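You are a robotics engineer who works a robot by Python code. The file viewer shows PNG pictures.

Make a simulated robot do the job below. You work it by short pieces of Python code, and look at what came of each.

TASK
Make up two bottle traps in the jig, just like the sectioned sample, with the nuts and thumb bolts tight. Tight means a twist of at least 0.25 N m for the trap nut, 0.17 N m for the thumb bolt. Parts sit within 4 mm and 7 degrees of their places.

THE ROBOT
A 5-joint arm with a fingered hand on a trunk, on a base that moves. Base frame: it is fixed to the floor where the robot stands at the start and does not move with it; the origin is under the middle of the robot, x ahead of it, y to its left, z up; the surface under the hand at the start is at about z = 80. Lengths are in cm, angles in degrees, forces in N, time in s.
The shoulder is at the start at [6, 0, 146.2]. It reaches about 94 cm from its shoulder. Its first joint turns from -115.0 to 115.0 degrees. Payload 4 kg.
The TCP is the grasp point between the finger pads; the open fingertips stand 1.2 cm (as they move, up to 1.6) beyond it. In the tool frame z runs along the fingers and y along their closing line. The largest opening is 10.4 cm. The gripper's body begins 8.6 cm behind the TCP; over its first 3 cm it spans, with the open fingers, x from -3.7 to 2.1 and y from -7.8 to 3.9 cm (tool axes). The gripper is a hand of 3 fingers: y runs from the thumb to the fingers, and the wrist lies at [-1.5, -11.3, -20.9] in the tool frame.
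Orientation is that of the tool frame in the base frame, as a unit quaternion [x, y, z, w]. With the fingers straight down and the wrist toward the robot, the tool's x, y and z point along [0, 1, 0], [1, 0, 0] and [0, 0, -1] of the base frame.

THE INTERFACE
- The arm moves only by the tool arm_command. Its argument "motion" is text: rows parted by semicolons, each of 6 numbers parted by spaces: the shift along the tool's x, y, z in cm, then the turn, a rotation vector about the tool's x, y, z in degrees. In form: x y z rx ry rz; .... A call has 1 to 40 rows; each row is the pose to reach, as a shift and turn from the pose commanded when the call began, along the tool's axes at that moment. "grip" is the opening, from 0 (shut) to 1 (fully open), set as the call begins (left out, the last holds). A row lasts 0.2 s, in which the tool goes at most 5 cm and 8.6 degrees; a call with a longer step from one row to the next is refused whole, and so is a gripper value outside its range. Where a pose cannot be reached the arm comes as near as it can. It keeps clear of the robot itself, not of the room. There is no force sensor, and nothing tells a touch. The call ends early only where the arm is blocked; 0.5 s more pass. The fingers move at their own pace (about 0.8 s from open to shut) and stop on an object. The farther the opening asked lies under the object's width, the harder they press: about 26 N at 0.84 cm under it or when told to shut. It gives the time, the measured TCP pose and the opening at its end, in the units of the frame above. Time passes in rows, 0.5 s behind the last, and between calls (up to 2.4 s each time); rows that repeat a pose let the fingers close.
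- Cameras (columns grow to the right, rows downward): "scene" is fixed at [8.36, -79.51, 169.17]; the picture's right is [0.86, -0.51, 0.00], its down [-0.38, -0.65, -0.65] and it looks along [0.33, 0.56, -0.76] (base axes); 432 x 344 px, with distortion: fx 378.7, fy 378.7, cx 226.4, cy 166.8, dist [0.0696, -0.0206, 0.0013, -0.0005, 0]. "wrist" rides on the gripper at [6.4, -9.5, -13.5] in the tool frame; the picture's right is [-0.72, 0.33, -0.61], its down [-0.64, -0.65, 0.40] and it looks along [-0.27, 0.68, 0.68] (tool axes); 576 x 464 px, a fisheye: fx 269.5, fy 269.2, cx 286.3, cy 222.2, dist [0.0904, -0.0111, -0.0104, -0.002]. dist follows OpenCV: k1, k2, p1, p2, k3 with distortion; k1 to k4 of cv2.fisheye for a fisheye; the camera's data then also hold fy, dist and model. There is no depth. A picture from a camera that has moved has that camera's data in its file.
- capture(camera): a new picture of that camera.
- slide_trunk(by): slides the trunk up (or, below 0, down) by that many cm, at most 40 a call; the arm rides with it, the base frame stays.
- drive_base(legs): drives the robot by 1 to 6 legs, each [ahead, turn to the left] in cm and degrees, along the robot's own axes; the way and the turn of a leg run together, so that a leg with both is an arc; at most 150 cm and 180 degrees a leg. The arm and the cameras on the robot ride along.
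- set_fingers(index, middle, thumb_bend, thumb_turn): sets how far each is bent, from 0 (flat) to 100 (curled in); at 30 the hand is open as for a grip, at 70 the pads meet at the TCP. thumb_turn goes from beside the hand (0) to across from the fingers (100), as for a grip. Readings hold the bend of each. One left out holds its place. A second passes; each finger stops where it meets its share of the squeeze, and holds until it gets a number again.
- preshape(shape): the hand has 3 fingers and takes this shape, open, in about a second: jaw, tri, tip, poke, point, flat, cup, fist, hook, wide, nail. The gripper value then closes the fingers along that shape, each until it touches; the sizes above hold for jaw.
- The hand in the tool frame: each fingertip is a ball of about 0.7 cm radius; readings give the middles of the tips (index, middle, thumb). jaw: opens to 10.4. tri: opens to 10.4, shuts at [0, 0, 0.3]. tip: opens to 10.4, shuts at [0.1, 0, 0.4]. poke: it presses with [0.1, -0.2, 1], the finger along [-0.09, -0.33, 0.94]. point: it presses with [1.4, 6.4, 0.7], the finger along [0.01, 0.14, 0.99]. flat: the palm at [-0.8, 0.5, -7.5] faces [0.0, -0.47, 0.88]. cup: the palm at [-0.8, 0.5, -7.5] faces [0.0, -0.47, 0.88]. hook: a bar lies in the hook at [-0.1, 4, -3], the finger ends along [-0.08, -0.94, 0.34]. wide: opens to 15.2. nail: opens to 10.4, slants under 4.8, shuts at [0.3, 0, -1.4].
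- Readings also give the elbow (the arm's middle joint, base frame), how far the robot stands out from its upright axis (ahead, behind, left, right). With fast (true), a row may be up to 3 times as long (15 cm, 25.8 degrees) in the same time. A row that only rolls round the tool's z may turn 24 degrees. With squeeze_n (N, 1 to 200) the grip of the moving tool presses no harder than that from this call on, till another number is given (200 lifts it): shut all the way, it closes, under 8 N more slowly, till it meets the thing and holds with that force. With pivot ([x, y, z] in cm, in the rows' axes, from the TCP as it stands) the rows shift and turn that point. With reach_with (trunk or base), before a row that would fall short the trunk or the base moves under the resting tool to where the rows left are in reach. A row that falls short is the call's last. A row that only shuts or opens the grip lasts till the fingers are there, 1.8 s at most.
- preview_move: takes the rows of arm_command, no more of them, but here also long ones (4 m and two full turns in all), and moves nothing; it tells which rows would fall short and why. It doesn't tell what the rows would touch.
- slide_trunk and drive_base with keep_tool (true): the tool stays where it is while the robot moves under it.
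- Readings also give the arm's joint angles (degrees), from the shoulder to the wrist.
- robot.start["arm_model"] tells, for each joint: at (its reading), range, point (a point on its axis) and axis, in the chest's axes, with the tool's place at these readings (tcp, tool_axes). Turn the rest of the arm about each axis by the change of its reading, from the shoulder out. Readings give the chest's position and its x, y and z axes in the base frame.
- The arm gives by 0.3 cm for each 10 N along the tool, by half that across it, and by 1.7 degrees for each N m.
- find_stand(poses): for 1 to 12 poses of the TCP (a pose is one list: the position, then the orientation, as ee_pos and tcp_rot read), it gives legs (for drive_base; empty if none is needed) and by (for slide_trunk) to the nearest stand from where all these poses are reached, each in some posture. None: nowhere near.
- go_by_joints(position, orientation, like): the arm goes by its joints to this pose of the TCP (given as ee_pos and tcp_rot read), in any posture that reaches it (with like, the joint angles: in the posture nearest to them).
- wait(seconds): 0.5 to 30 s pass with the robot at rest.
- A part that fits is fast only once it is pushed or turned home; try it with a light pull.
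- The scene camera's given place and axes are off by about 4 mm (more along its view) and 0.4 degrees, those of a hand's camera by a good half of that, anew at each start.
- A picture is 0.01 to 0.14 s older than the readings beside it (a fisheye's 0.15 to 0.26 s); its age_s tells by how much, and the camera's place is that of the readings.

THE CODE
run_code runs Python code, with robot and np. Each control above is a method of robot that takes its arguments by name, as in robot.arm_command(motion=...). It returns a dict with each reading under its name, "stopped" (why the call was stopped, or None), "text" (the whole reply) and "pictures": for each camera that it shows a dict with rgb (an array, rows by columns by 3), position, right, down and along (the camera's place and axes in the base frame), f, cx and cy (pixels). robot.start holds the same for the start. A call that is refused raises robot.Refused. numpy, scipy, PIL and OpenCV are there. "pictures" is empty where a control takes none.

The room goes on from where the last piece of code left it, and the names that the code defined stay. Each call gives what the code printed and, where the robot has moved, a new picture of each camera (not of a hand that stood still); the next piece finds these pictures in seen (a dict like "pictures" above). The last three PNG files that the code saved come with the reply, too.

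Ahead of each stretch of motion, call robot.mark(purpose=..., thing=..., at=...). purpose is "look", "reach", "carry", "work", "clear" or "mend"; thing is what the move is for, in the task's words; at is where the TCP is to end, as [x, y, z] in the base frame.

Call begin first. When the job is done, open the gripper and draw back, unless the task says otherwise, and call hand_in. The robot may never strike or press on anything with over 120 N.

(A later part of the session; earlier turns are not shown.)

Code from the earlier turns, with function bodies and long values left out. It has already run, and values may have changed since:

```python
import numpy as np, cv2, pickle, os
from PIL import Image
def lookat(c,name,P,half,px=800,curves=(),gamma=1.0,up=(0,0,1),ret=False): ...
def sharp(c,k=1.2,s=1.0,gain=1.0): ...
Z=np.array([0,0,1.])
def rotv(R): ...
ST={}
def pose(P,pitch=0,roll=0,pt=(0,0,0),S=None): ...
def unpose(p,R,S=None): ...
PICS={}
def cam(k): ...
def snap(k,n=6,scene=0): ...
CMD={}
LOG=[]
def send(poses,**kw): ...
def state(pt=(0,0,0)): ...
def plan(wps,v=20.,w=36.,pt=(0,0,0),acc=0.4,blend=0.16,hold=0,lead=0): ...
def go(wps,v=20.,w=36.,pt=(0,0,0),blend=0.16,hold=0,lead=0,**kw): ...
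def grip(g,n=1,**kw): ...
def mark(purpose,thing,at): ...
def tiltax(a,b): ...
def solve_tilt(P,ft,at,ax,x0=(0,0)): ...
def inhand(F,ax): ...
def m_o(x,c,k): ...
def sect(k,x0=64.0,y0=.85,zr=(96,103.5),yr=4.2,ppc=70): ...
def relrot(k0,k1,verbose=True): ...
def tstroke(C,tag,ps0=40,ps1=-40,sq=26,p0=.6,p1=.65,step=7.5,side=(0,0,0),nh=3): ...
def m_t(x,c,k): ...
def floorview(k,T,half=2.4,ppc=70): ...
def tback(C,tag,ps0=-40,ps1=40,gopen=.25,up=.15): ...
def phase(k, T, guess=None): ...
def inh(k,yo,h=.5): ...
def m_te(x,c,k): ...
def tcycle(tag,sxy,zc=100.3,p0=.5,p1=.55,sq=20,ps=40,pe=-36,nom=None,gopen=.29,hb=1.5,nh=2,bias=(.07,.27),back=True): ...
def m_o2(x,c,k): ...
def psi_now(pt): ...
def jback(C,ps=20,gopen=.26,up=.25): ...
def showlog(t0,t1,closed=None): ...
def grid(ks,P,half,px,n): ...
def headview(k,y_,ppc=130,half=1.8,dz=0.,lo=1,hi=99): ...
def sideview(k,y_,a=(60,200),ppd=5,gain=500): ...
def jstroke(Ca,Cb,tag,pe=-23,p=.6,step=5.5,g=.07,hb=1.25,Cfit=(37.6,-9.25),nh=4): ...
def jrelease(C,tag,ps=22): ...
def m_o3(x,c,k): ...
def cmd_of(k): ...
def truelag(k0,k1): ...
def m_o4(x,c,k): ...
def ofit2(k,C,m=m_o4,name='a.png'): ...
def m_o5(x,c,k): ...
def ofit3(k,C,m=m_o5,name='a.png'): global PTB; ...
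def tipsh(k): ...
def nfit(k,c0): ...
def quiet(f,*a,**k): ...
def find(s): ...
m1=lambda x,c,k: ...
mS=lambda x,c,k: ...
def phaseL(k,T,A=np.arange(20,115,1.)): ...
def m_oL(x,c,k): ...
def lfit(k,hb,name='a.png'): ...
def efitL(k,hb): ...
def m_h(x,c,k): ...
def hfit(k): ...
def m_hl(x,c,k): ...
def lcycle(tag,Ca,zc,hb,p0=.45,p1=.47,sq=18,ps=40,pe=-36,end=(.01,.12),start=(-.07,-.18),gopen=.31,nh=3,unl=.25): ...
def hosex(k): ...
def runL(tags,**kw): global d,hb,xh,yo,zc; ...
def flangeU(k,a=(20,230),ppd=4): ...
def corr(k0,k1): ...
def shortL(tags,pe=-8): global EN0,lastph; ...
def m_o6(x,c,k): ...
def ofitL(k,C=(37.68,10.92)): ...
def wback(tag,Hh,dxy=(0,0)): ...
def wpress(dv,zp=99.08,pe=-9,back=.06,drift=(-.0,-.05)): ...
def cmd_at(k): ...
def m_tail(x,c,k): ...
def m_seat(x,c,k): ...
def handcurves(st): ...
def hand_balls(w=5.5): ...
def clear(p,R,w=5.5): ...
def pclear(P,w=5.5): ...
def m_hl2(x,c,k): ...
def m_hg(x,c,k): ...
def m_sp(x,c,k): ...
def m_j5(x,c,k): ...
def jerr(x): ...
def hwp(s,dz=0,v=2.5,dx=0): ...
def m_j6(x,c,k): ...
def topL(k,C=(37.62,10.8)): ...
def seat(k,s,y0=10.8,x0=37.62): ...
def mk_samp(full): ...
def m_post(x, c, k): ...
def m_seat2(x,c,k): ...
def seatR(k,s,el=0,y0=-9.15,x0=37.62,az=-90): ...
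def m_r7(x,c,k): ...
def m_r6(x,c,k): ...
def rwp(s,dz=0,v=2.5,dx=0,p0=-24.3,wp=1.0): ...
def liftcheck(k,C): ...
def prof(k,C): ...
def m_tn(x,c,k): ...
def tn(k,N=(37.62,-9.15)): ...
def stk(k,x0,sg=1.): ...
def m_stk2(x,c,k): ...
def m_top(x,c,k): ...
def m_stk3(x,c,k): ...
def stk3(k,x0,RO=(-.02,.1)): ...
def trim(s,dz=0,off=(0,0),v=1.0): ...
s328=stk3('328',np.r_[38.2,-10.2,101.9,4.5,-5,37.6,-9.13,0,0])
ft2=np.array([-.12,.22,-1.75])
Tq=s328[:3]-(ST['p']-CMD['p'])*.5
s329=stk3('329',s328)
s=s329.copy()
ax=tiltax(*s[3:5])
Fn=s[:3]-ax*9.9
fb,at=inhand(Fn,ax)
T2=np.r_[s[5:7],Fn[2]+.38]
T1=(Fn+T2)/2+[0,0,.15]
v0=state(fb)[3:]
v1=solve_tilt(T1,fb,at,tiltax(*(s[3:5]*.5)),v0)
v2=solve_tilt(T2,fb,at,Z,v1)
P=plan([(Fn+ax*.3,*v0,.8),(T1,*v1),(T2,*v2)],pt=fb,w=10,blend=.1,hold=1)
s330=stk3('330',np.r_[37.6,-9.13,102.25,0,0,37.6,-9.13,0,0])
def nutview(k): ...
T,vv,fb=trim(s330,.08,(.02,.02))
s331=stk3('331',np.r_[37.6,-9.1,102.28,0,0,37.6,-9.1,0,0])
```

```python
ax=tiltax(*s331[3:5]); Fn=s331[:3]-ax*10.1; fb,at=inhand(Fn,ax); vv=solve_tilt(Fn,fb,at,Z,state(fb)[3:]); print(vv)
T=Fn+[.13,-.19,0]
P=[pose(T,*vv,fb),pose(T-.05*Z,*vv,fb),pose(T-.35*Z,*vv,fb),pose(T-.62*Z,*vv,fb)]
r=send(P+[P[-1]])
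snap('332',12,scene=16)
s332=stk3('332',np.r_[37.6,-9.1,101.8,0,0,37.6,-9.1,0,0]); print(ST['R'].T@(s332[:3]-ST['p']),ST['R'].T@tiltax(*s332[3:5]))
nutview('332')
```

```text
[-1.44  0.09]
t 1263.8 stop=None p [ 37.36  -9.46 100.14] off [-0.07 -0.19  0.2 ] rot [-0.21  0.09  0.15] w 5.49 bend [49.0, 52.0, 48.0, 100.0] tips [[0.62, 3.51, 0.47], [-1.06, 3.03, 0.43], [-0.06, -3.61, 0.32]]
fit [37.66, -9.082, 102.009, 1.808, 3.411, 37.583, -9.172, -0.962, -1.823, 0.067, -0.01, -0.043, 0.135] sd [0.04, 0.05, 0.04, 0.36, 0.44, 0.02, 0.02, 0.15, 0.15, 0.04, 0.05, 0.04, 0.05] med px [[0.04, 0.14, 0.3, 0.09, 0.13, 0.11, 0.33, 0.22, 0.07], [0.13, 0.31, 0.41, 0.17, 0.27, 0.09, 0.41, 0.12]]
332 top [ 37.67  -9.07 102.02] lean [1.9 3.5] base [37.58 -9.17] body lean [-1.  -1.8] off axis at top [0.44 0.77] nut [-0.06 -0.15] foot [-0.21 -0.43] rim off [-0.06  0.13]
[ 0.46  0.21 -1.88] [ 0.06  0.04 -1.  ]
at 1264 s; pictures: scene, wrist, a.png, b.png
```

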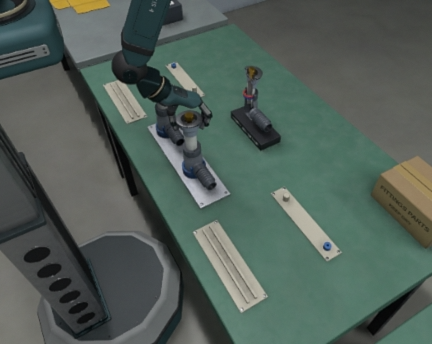

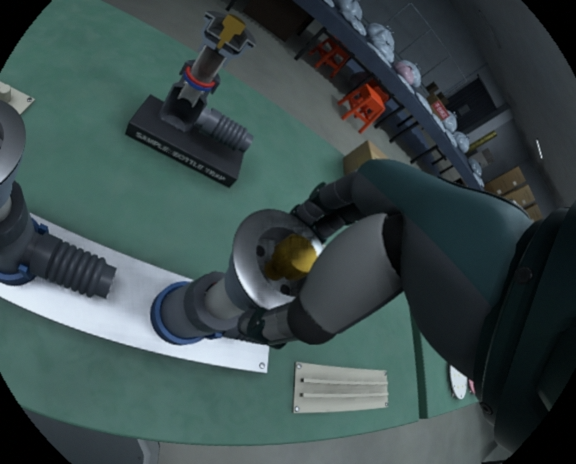

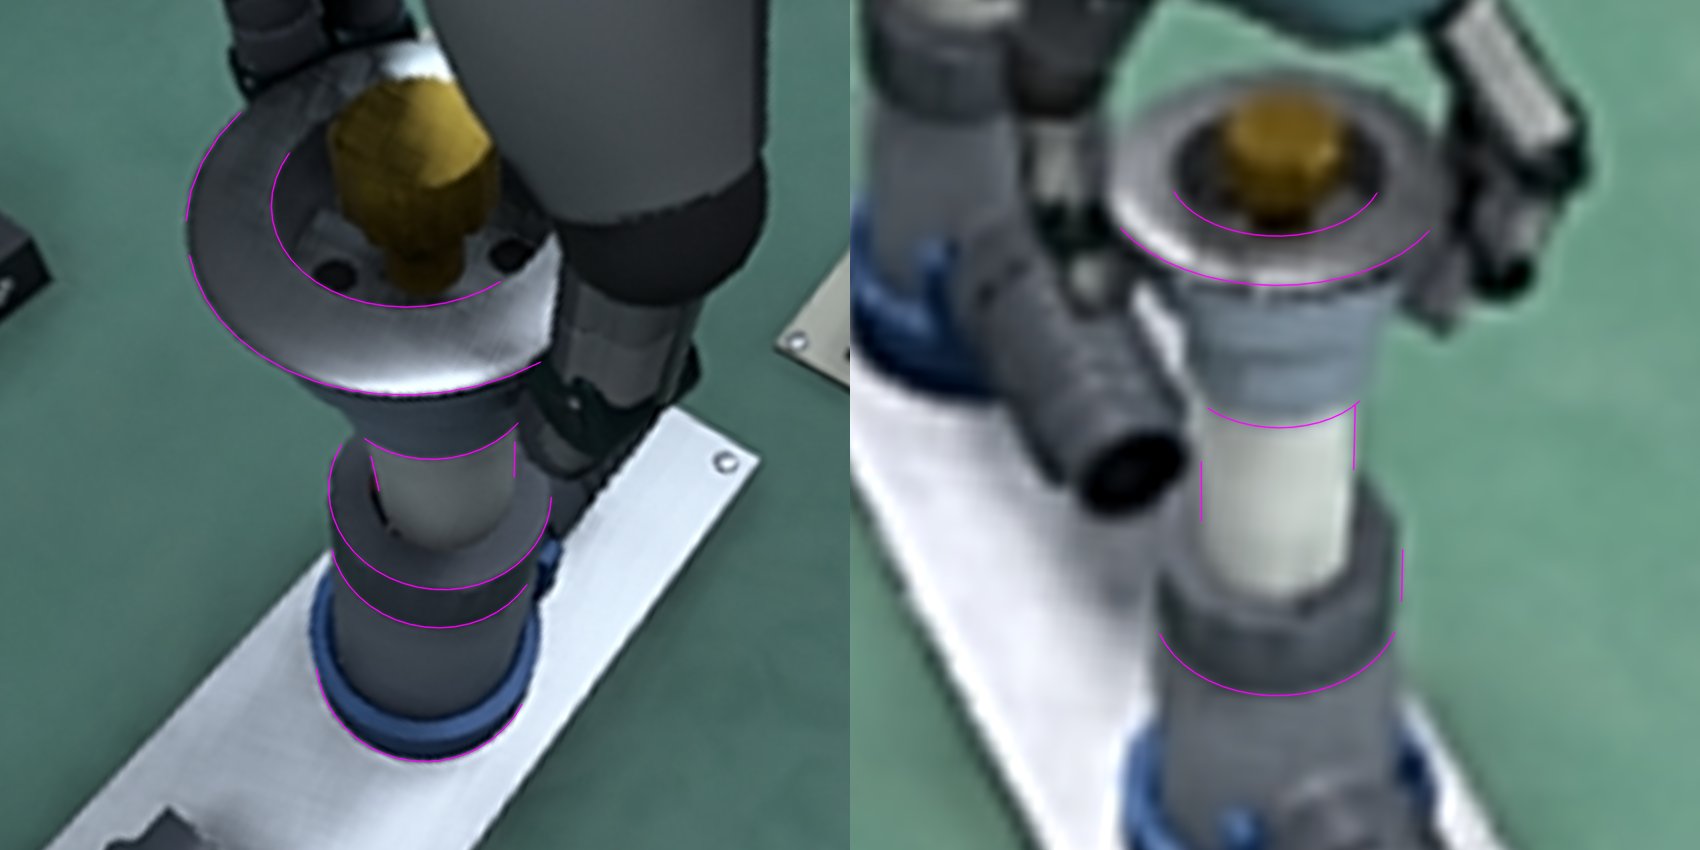

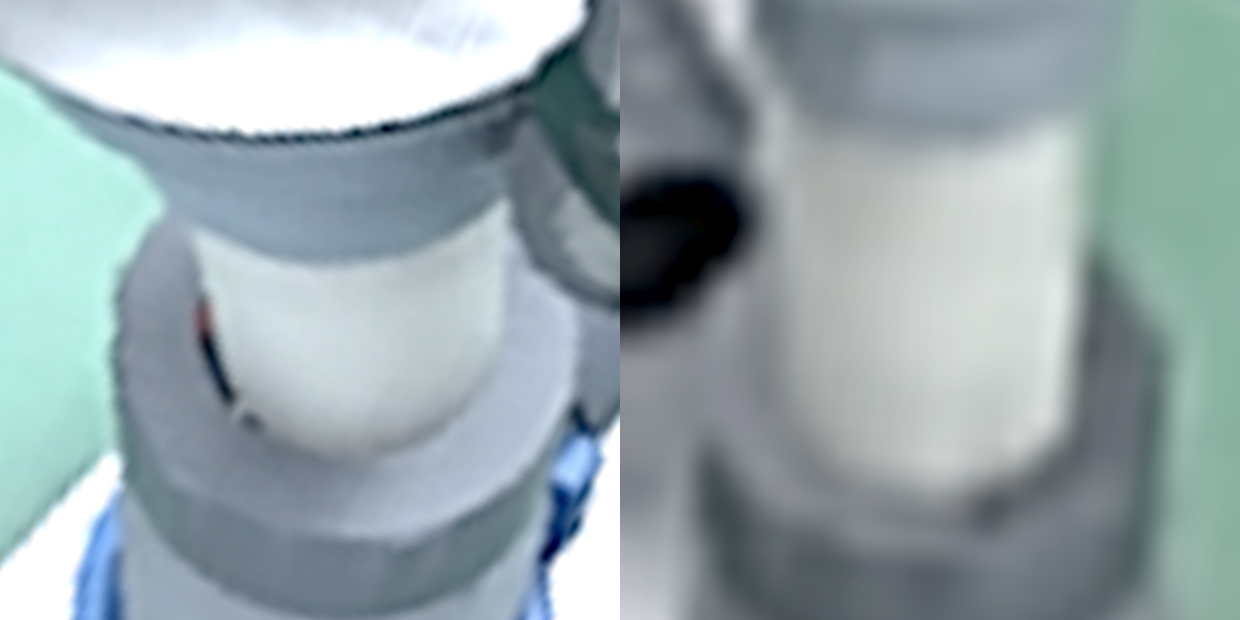

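```python
import glob
import linecache,re
SRC={int(k[4:]):''.join(linecache.cache[k][2]) for k in linecache.cache if k.startswith('code')}
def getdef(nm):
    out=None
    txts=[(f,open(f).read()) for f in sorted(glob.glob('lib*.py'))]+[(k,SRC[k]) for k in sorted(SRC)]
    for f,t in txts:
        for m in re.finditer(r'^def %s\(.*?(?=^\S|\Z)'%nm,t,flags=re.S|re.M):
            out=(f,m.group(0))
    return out
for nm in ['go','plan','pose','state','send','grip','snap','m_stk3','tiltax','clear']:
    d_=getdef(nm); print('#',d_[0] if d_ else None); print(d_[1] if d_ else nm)
```

```text
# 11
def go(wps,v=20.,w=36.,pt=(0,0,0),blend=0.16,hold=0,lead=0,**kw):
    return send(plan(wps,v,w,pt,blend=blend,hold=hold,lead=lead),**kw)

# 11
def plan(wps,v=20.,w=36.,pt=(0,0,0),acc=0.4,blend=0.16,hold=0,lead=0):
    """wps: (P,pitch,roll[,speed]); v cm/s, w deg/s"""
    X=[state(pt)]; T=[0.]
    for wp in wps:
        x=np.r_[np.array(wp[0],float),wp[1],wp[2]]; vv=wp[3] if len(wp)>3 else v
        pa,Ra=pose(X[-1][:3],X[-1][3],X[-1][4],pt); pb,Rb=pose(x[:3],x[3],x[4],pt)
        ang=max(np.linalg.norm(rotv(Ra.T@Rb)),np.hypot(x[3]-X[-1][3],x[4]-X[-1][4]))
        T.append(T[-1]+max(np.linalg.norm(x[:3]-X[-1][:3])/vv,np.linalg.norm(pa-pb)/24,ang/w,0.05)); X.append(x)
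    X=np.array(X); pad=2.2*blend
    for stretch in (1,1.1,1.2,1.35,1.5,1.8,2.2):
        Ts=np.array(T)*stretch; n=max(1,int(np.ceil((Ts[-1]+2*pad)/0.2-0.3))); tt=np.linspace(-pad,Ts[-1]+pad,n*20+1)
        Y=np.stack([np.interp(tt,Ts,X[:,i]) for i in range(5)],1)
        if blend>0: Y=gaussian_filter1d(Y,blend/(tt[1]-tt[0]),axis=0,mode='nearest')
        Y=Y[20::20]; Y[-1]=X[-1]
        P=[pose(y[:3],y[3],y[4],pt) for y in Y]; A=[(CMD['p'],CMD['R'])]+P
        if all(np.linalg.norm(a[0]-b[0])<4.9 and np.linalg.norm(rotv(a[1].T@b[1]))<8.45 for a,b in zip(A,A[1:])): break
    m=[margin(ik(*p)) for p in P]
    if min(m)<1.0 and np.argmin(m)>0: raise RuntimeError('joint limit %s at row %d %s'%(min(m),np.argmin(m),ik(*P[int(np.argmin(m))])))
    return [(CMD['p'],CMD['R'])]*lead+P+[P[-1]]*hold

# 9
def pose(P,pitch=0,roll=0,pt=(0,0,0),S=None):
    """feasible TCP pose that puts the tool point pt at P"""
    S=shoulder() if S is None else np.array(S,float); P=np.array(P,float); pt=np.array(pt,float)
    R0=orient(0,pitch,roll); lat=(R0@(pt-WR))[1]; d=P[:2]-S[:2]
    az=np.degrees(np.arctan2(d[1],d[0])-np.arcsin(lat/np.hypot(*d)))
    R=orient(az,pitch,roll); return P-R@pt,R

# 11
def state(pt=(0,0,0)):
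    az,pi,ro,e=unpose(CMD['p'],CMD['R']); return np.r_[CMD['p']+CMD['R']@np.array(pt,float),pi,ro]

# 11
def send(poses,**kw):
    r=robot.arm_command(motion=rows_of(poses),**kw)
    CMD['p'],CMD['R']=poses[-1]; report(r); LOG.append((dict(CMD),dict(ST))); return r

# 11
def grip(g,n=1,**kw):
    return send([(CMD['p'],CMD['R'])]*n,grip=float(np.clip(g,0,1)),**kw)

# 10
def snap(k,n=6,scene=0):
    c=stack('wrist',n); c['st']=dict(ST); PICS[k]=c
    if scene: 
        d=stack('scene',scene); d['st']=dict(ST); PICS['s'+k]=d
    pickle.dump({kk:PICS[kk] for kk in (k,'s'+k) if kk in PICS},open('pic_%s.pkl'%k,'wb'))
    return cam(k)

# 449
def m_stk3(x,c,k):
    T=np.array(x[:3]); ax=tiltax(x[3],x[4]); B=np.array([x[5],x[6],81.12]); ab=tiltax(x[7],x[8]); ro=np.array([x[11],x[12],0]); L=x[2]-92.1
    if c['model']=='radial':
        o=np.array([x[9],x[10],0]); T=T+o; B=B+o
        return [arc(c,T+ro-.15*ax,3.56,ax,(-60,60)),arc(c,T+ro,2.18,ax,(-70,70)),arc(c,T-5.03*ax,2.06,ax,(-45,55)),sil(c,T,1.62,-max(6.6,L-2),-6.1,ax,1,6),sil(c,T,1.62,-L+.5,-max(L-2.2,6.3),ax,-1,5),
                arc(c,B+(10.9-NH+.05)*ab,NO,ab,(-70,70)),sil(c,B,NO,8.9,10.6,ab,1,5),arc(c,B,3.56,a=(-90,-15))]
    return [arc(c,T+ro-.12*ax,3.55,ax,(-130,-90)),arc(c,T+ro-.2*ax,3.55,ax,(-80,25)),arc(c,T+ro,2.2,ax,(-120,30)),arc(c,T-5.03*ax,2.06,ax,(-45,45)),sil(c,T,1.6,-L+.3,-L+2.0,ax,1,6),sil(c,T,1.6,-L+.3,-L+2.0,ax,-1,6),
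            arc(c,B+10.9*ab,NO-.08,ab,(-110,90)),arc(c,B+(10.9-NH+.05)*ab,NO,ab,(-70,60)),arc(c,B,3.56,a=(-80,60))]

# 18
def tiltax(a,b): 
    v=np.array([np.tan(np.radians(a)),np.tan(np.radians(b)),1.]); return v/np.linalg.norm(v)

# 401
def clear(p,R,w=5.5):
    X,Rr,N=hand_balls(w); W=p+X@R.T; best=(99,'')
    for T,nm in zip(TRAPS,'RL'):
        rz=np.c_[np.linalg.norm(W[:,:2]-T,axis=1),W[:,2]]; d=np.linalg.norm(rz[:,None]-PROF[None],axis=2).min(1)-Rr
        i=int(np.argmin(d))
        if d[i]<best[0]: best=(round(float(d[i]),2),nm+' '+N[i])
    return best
at 1264 s; pictures: none, as the robot has not moved
```

```python
snap('333',12,scene=16)
s333=stk3('333',s332); print(ST['R'].T@(s333[:3]-ST['p']),ST['R'].T@tiltax(*s333[3:5]))
nutview('333')
Image.fromarray(np.hstack([cv2.resize(cam('333')['rgb'],None,fx=1.5,fy=1.5,interpolation=cv2.INTER_CUBIC)[:688],cv2.resize(cam('s333')['rgb'],None,fx=2,fy=2,interpolation=cv2.INTER_CUBIC)]).astype(np.uint8)).save('c.png')
print(ST)
```

```text
fit [37.665, -9.064, 102.02, 1.854, 3.531, 37.584, -9.173, -0.989, -1.819, 0.067, -0.018, -0.052, 0.12] sd [0.04, 0.05, 0.04, 0.35, 0.44, 0.02, 0.02, 0.15, 0.15, 0.04, 0.05, 0.04, 0.05] med px [[0.07, 0.13, 0.24, 0.09, 0.1, 0.1, 0.37, 0.19, 0.07], [0.14, 0.33, 0.39, 0.18, 0.26, 0.08, 0.41, 0.12]]
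333 top [ 37.67  -9.07 102.02] lean [1.9 3.5] base [37.58 -9.17] body lean [-1.  -1.8] off axis at top [0.44 0.77] nut [-0.06 -0.16] foot [-0.21 -0.43] rim off [-0.06  0.13]
[ 0.46  0.21 -1.88] [ 0.06  0.04 -1.  ]
{'t': 1263.8, 'ee_pos': [37.36, -9.46, 100.14], 'tcp_rot': [0.814, 0.581, 0.006, 0.011], 'gripper_width': 5.49, 'shape': 'jaw', 'bend': [49.0, 52.0, 48.0, 100.0], 'fingertips': [[0.62, 3.51, 0.47], [-1.06, 3.03, 0.43], [-0.06, -3.61, 0.32]], 'joint angles': [19.1, 69.9, 0.0, 136.2, 0.0, -64.5, -0.2], 'elbow': [37.08, -11.15, 154.19], 'robot x, y, heading': [-0.05, -0.06, -0.1], 'chest position': [-0.02, 0.01, 146.25], 'chest axes': [[1.0, -0.0014, 0.0001], [0.0014, 1.0, -0.0002], [-0.0001, 0.0002, 1.0]], 'trunk travel left (down, up)': [-97.5, 1.5], 'p': array([ 37.36,  -9.46, 100.14]), 'R': array([[ 0.33,  0.95,  0.02],
       [ 0.95, -0.32, -0.01],
       [-0.  ,  0.02, -1.  ]])}
at 1264 s; pictures: a.png, b.png, c.png
```

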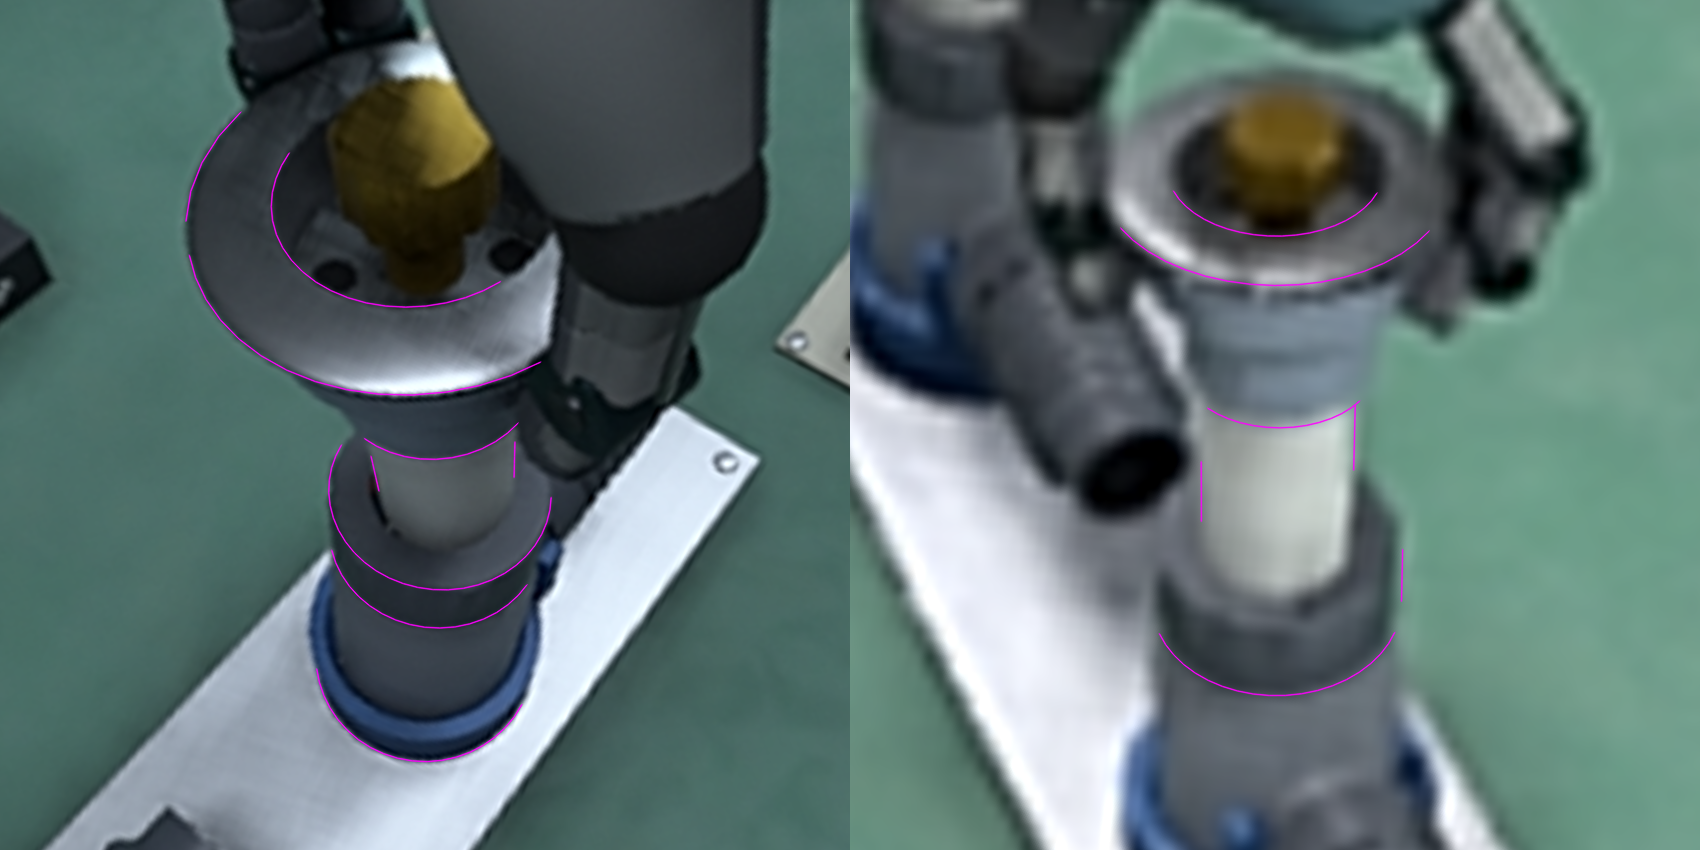

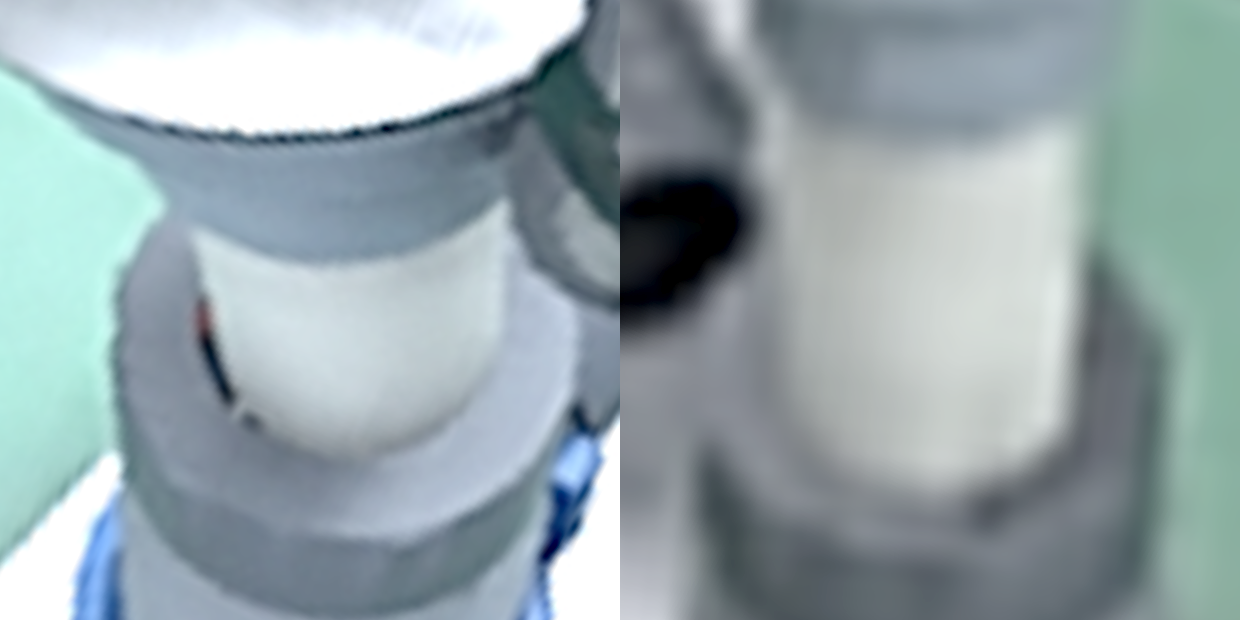

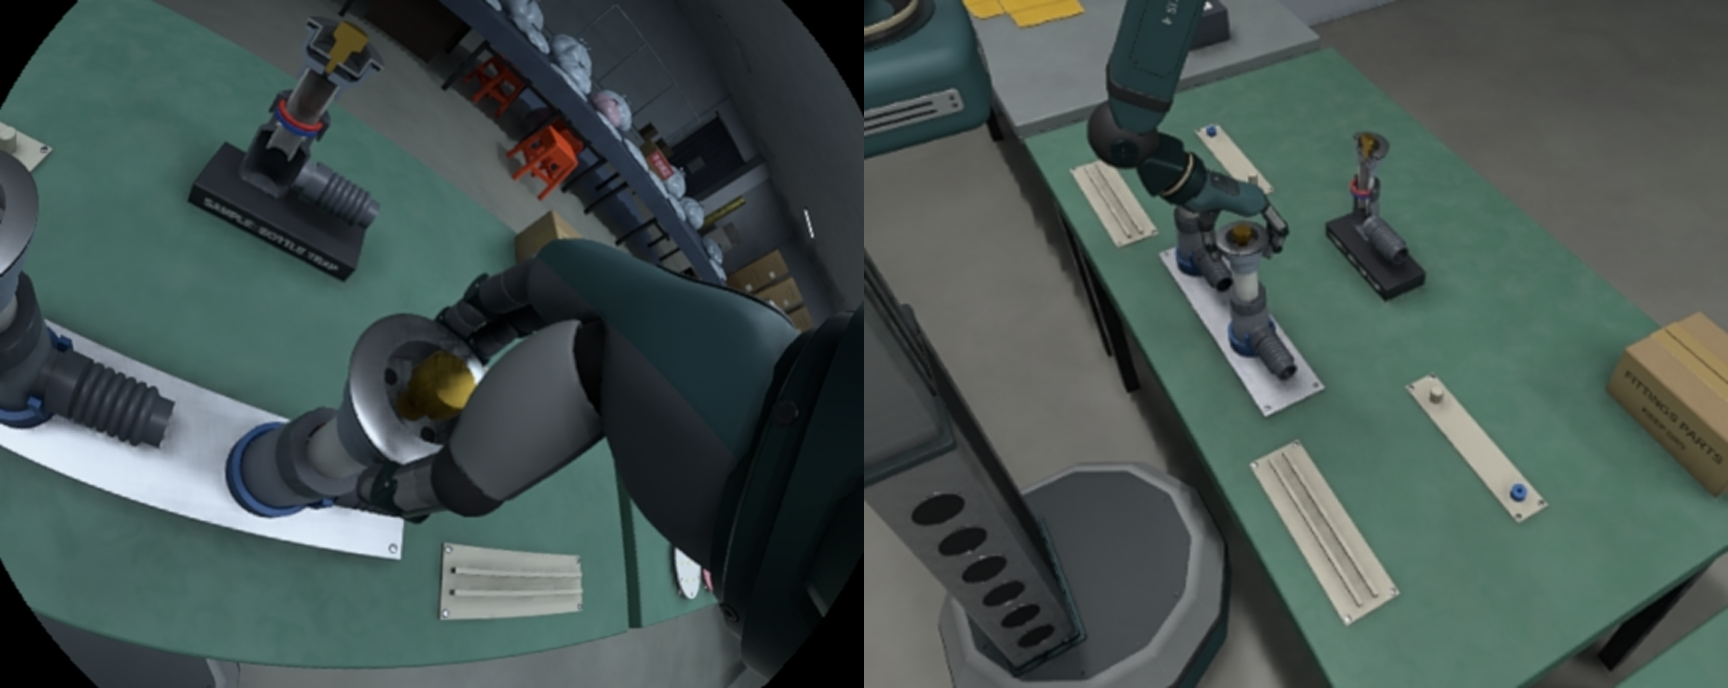

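```python
np.set_printoptions(precision=2,suppress=True,linewidth=200)
for k in ['324','325','326','327','328','329','330','331','332']:
    s=globals()['s'+k]; st=PICS[k]['st']; ax=tiltax(*s[3:5]); ab=tiltax(*s[7:9]); Bb=np.r_[s[5:7],81.12]
    Fn=s[:3]-10.1*ax; Ff=s[:3]-12.95*ax
    lift=2.9*np.radians(np.hypot(*s[7:9]))
    print(k,'t',st['t'],'top',s[:3],'lean',s[3:5],'body',s[5:9],'| sh',Fn,'off',(Fn-(Bb+10.9*ab))[:2],'foot z %.2f'%Ff[2],'| tool',st['R'].T@(s[:3]-st['p']),st['R'].T@ax*57.3,'w',st['gripper_width'],st['bend'])
for c_,s_ in LOG[-14:]:
    print(s_['t'],c_['p'],unpose(c_['p'],c_['R'])[:3],'meas',s_['p']-c_['p'],rotv(s_['R']@c_['R'].T),s_['gripper_width'],s_['fingertips'])
```

```text
324 t 1246.6 top [ 36.85  -7.71 101.76] lean [-4.66  7.92] body [37.68 -9.11 -0.14  0.14] | sh [37.67 -9.1  91.79] off [ 0.01 -0.02] foot z 88.98 | tool [-0.3   0.27 -0.31] [  0.     0.41 -57.3 ] w 6.12 [45.0, 45.0, 48.0, 100.0]
325 t 1249.3 top [ 37.7   -9.38 102.16] lean [ 1.63 -1.57] body [37.74 -9.15 -1.03 -0.08] | sh [37.41 -9.11 92.07] off [-0.13  0.06] foot z 89.22 | tool [-0.65  0.37 -0.36] [ -0.78   2.75 -57.23] w 6.09 [46.0, 45.0, 48.0, 100.0]
326 t 1250.6 top [ 37.65  -9.25 102.4 ] lean [ 1.18 -1.93] body [37.67 -9.13 -0.05  0.1 ] | sh [37.44 -8.91 92.31] off [-0.22  0.21] foot z 89.46 | tool [-0.78  0.31 -0.55] [ -2.39   4.17 -57.1 ] w 6.04 [46.0, 45.0, 49.0, 100.0]
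327 t 1252.5 top [ 37.68 -10.01 102.08] lean [ 3.25 -3.97] body [37.48 -9.13 -0.82 -1.18] | sh [37.11 -9.31 92.02] off [-0.21  0.05] foot z 89.18 | tool [-0.8   0.45 -1.7 ] [ -1.33   2.65 -57.22] w 5.54 [48.0, 48.0, 49.0, 100.0]
328 t 1254.9 top [ 38.29 -10.79 101.72] lean [ 4.27 -9.83] body [37.55 -8.99  0.06 -0.19] | sh [37.55 -9.07 91.79] off [-0.01 -0.05] foot z 88.99 | tool [-0.73  0.73 -1.62] [ -4.78   2.61 -57.04] w 8.08 [40.0, 40.0, 39.0, 99.0]
329 t 1258.5 top [ 38.22 -10.9  101.71] lean [ 4.42 -9.29] body [37.5  -9.21 -0.23 -0.09] | sh [37.45 -9.27 91.77] off [-0.   -0.04] foot z 88.96 | tool [-0.18  0.21 -1.83] [  0.33   0.21 -57.3 ] w 5.5 [49.0, 51.0, 48.0, 100.0]
330 t 1261.5 top [ 37.56  -8.86 102.21] lean [ 0.72 -0.52] body [37.59 -9.07  0.08  0.21] | sh [37.43 -8.76 92.12] off [-0.17  0.26] foot z 89.27 | tool [ 0.15  0.16 -1.75] [  0.18   1.02 -57.29] w 5.51 [48.0, 51.0, 47.0, 100.0]
331 t 1262.6 top [ 37.72  -8.96 102.3 ] lean [ 0.71 -0.21] body [37.68 -9.    0.08 -0.21] | sh [37.6  -8.92 92.2 ] off [-0.1   0.12] foot z 89.35 | tool [ 0.29  0.2  -1.68] [ -0.07   1.66 -57.28] w 5.57 [48.0, 51.0, 47.0, 100.0]
332 t 1263.8 top [ 37.67  -9.07 102.02] lean [1.89 3.47] body [37.58 -9.17 -0.98 -1.84] | sh [37.33 -9.68 91.94] off [-0.06 -0.16] foot z 89.10 | tool [ 0.46  0.21 -1.88] [  3.72   2.08 -57.14] w 5.49 [49.0, 52.0, 48.0, 100.0]
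1238.2 [37.48 -9.22 99.02] (np.float64(-18.959108502171578), np.float64(1.1476495132001219e-07), np.float64(-0.004177570123180281)) meas [-0.11 -0.09  0.09] [-0.09 -0.07  0.08] 4.82 [[0.64, 3.41, 0.38], [-1.11, 2.84, 0.39], [0.01, -3.2, 0.2]]
1241.4 [37.12 -9.44 99.09] (np.float64(-20.608232784945276), np.float64(0.8131829629950502), np.float64(10.4028724291377)) meas [ 0.05 -0.06  0.18] [-0.22 -0.2  -0.16] 4.87 [[0.64, 3.41, 0.38], [-1.11, 2.84, 0.39], [0.01, -3.2, 0.2]]
1243.8 [ 37.31  -7.95 101.43] (np.float64(-16.13272391132463), np.float64(1.7939676411060645e-08), np.float64(-7.0016516812390055)) meas [-0.11 -0.22  0.01] [-0.14 -0.18 -0.09] 9.59 [[0.61, 5.44, 0.33], [-1.07, 5.36, 0.39], [-0.15, -5.49, 0.3]]
1245.1 [ 36.62  -7.27 101.34] (np.float64(-14.890179979350746), np.float64(-6.271474903958449), np.float64(-10.455119288773567)) meas [-0.01 -0.06  0.14] [-0.16 -0.19 -0.13] 8.37 [[0.55, 4.88, 0.42], [-1.01, 4.97, 0.35], [-0.01, -4.95, 0.31]]
1246.6 [ 36.62  -7.27 101.34] (np.float64(-14.890179979350746), np.float64(-6.271474903958449), np.float64(-10.455119288773567)) meas [ 0.03 -0.16  0.05] [-0.16 -0.19 -0.13] 6.12 [[0.69, 3.92, 0.42], [-1.08, 3.97, 0.39], [-0.01, -3.69, 0.25]]
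1249.3 [ 37.51  -8.56 101.7 ] (np.float64(-17.86384633517511), np.float64(-0.21863069593909046), np.float64(0.23806174194319196)) meas [ 0.05 -0.09  0.1 ] [-0.11 -0.48 -0.34] 6.09 [[0.59, 3.82, 0.36], [-1.08, 3.97, 0.39], [-0.01, -3.69, 0.25]]
1250.6 [ 37.51  -8.35 101.68] (np.float64(-17.3373818254165), np.float64(-2.265827150180037), np.float64(-1.3453148443534697)) meas [ 0.08 -0.08  0.15] [-0.1  -0.22 -0.08] 6.04 [[0.59, 3.82, 0.36], [-1.08, 3.97, 0.39], [-0.01, -3.69, 0.25]]
1252.5 [ 37.51  -8.89 100.18] (np.float64(-18.649796232834834), np.float64(1.755006720875926), np.float64(2.3937924834563664)) meas [ 0.   -0.16  0.23] [-0.14  0.07 -0.04] 5.54 [[0.69, 3.5, 0.38], [-1.11, 3.57, 0.4], [0.0, -3.46, 0.3]]
1254.9 [ 37.74  -9.69 100.17] (np.float64(-20.070120283771395), np.float64(5.388701720982546), np.float64(4.719180173183609)) meas [ 0.07 -0.02  0.03] [-0.12 -0.19  0.01] 8.08 [[0.71, 4.59, 0.42], [-1.05, 4.58, 0.34], [0.05, -4.79, 0.29]]
1256.6 [ 38.   -10.27 100.03] (np.float64(-21.609080375876545), np.float64(8.255754963629236), np.float64(12.58569444412874)) meas [ 0.04 -0.05 -0.03] [-0.37 -0.2  -0.02] 8.08 [[0.71, 4.59, 0.42], [-1.05, 4.58, 0.34], [0.05, -4.79, 0.29]]
1258.5 [ 38.   -10.27 100.03] (np.float64(-21.609080375876545), np.float64(8.255754963629236), np.float64(12.58569444412874)) meas [ 0.02 -0.07 -0.07] [-0.37 -0.2  -0.02] 5.5 [[0.62, 3.51, 0.47], [-1.15, 3.17, 0.46], [0.02, -3.58, 0.23]]
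1261.5 [ 37.33  -8.9  100.48] (np.float64(-18.556812091366456), np.float64(0.14719488289085803), np.float64(0.46210732361519075)) meas [ 0.04 -0.04 -0.02] [ 0.04 -0.35 -0.3 ] 5.51 [[0.62, 3.51, 0.47], [-1.15, 3.17, 0.46], [-0.08, -3.71, 0.25]]
1262.6 [ 37.41  -9.11 100.56] (np.float64(-18.812997342741223), np.float64(-0.6980518992824543), np.float64(0.03051302633326316)) meas [ 0.05 -0.07  0.05] [-0.19 -0.17  0.02] 5.57 [[0.62, 3.51, 0.47], [-1.06, 3.03, 0.43], [-0.08, -3.71, 0.25]]
1263.8 [37.43 -9.27 99.94] (np.float64(-19.064024883550026), np.float64(-1.4398377079187057), np.float64(0.0746118550418565)) meas [-0.07 -0.19  0.2 ] [-0.21  0.09  0.15] 5.49 [[0.62, 3.51, 0.47], [-1.06, 3.03, 0.43], [-0.06, -3.61, 0.32]]
at 1264 s; pictures: none, as the robot has not moved
```

```python
ft2=np.array([-.35,.22,-1.8]); ax=tiltax(4.3,8.0); Tq=np.array([37.62,-9.12,91.79])+10.1*ax
v2=solve_tilt(Tq,ft2,np.array([0,0,-1.]),ax,(0,-5)); print(Tq,v2,pose(Tq,*v2,ft2)[0],CMD['p'])
P=plan([(Tq,*v2,2.5)],pt=ft2,w=12,blend=.12,hold=1,lead=2)
mark('mend','dip tube with waste cup',P[-1][0])
r=send(P,grip=.76)
snap('334',12,scene=16)
s334=stk3('334',np.r_[Tq,4.3,8,37.6,-9.13,0,0]); print(ST['R'].T@(s334[:3]-ST['p']),ST['R'].T@tiltax(*s334[3:5])*57.3,'shoulder',s334[:3]-10.1*tiltax(*s334[3:5]))
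nutview('334')
```

```text
[ 38.37  -7.72 101.76] [  3.09 -14.71] [38.03 -7.61 99.95] [37.43 -9.27 99.94]
t 1267.3 stop=None p [37.99 -7.71 99.97] off [-0.04 -0.1   0.02] rot [-0.13 -0.3  -0.08] w 8.15 bend [39.0, 40.0, 38.0, 99.0] tips [[0.61, 4.69, 0.35], [-1.16, 4.71, 0.39], [-0.06, -4.82, 0.29]]
fit [38.434, -7.62, 101.754, 5.027, 8.451, 37.485, -9.085, 0.07, -0.023, 0.06, -0.128, -0.031, 0.112] sd [0.04, 0.05, 0.04, 0.41, 0.41, 0.02, 0.02, 0.15, 0.15, 0.04, 0.05, 0.05, 0.05] med px [[0.39, 0.17, 0.23, 0.06, 0.33, 0.05, 0.31, 0.29, 0.07], [0.24, 0.11, 0.17, 0.05, 1.26, 0.11, 0.18, 0.45]]
334 top [ 38.44  -7.61 101.77] lean [5.1 8.4] base [37.48 -9.08] body lean [ 0.1 -0. ] off axis at top [0.92 1.47] nut [0.06 0.03] foot [-0.22 -0.45] rim off [-0.04  0.11]
[-0.15  0.33 -1.82] [  0.35   1.08 -57.29] shoulder [37.54 -9.09 91.81]
at 1267 s; pictures: scene, wrist, a.png, b.png
```

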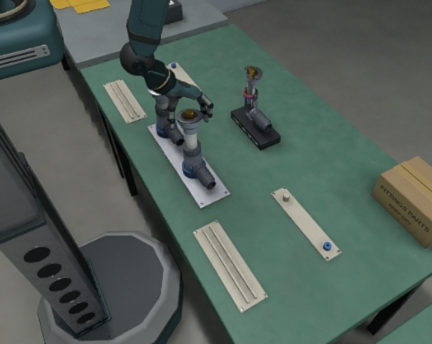

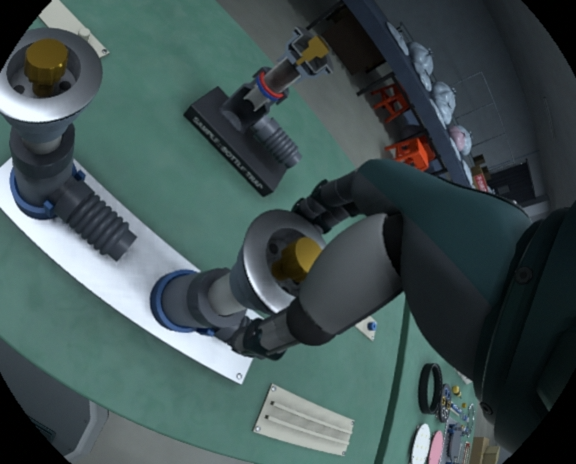

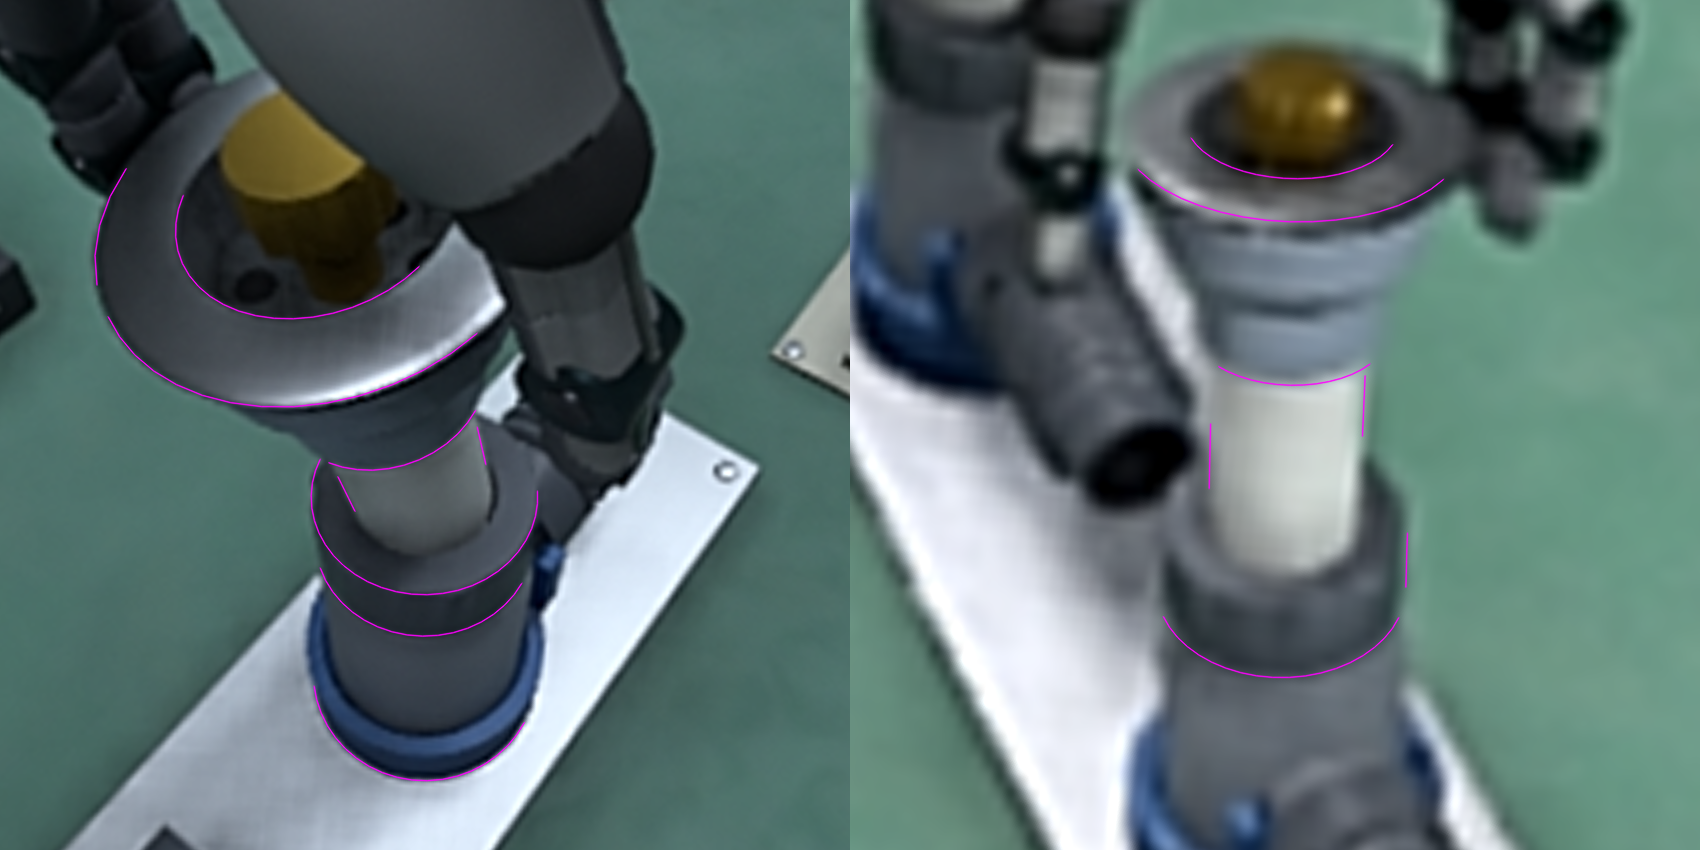

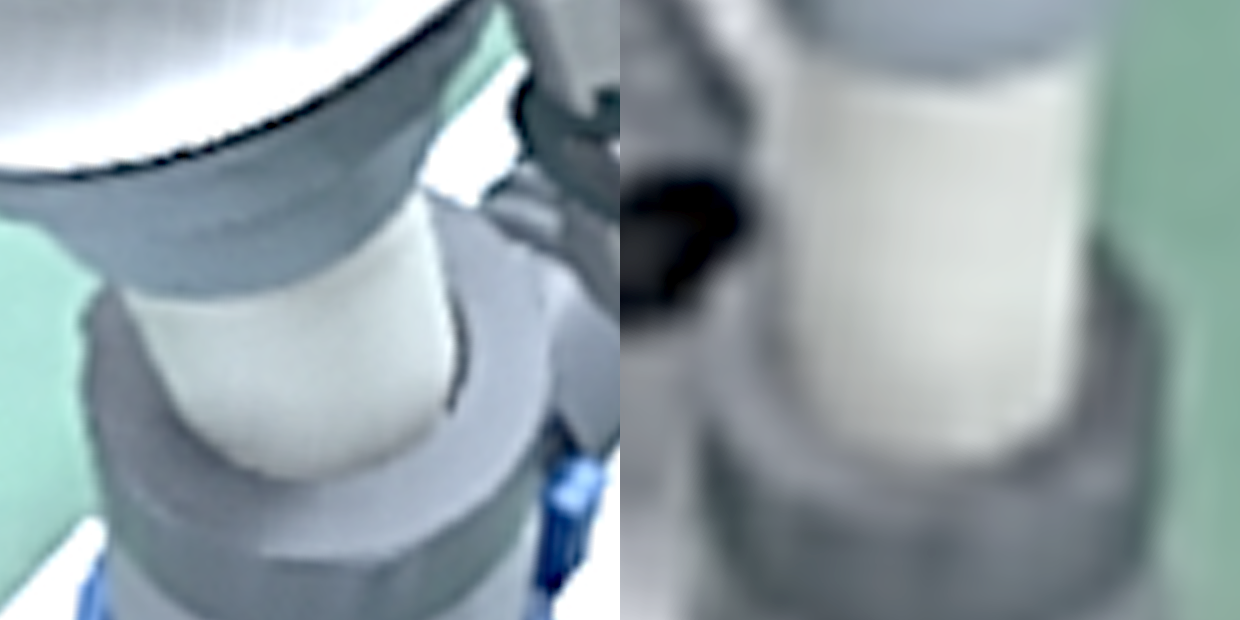

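```python
d_=CMD['R']@np.array([.2,.1,0]); ax=tiltax(*s334[3:5]); S0=state(ft2)
Tq=S0[:3]+d_; v2=solve_tilt(Tq,ft2,np.array([0,0,-1.]),ax,S0[3:]); print(v2)
P=[pose(S0[:3]+d_*.5,*(S0[3:]+v2)/2,ft2),pose(Tq,*v2,ft2)]
mark('mend','dip tube with waste cup',P[-1][0])
r=send(P+[P[-1]]*4,grip=.44,squeeze_n=4)
snap('335',12,scene=16)
s335=stk3('335',s334); print(ST['R'].T@(s335[:3]-ST['p']),ST['R'].T@tiltax(*s335[3:5])*57.3,'shoulder',s335[:3]-10.1*tiltax(*s335[3:5]))
nutview('335')
```

```text
[  3.98 -15.72]
t 1268.6 stop=None p [38.05 -7.45 99.9 ] off [-0.05 -0.01 -0.02] rot [-0.14 -0.13  0.1 ] w 5.86 bend [48.0, 50.0, 46.0, 100.0] tips [[0.53, 3.5, 0.46], [-1.12, 3.41, 0.39], [-0.05, -3.79, 0.27]]
fit [38.48, -7.497, 101.715, 4.688, 8.965, 37.694, -9.14, -0.069, 0.233, -0.077, -0.07, -0.096, 0.139] sd [0.04, 0.05, 0.04, 0.41, 0.41, 0.02, 0.02, 0.15, 0.16, 0.04, 0.05, 0.04, 0.05] med px [[0.22, 0.21, 0.1, 0.13, 0.21, 0.05, 0.31, 0.2, 0.07], [0.45, 0.06, 0.36, 0.44, 0.75, 0.12, 0.28, 0.22]]
335 top [ 38.49  -7.49 101.72] lean [4.7 8.9] base [37.71 -9.14] body lean [-0.1  0.2] off axis at top [0.83 1.56] nut [-0.01  0.08] foot [-0.29 -0.42] rim off [-0.11  0.14]
[-0.31  0.29 -1.82] [  0.36  -0.18 -57.3 ] shoulder [37.65 -9.06 91.78]
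at 1269 s; pictures: scene, wrist, a.png, b.png
```

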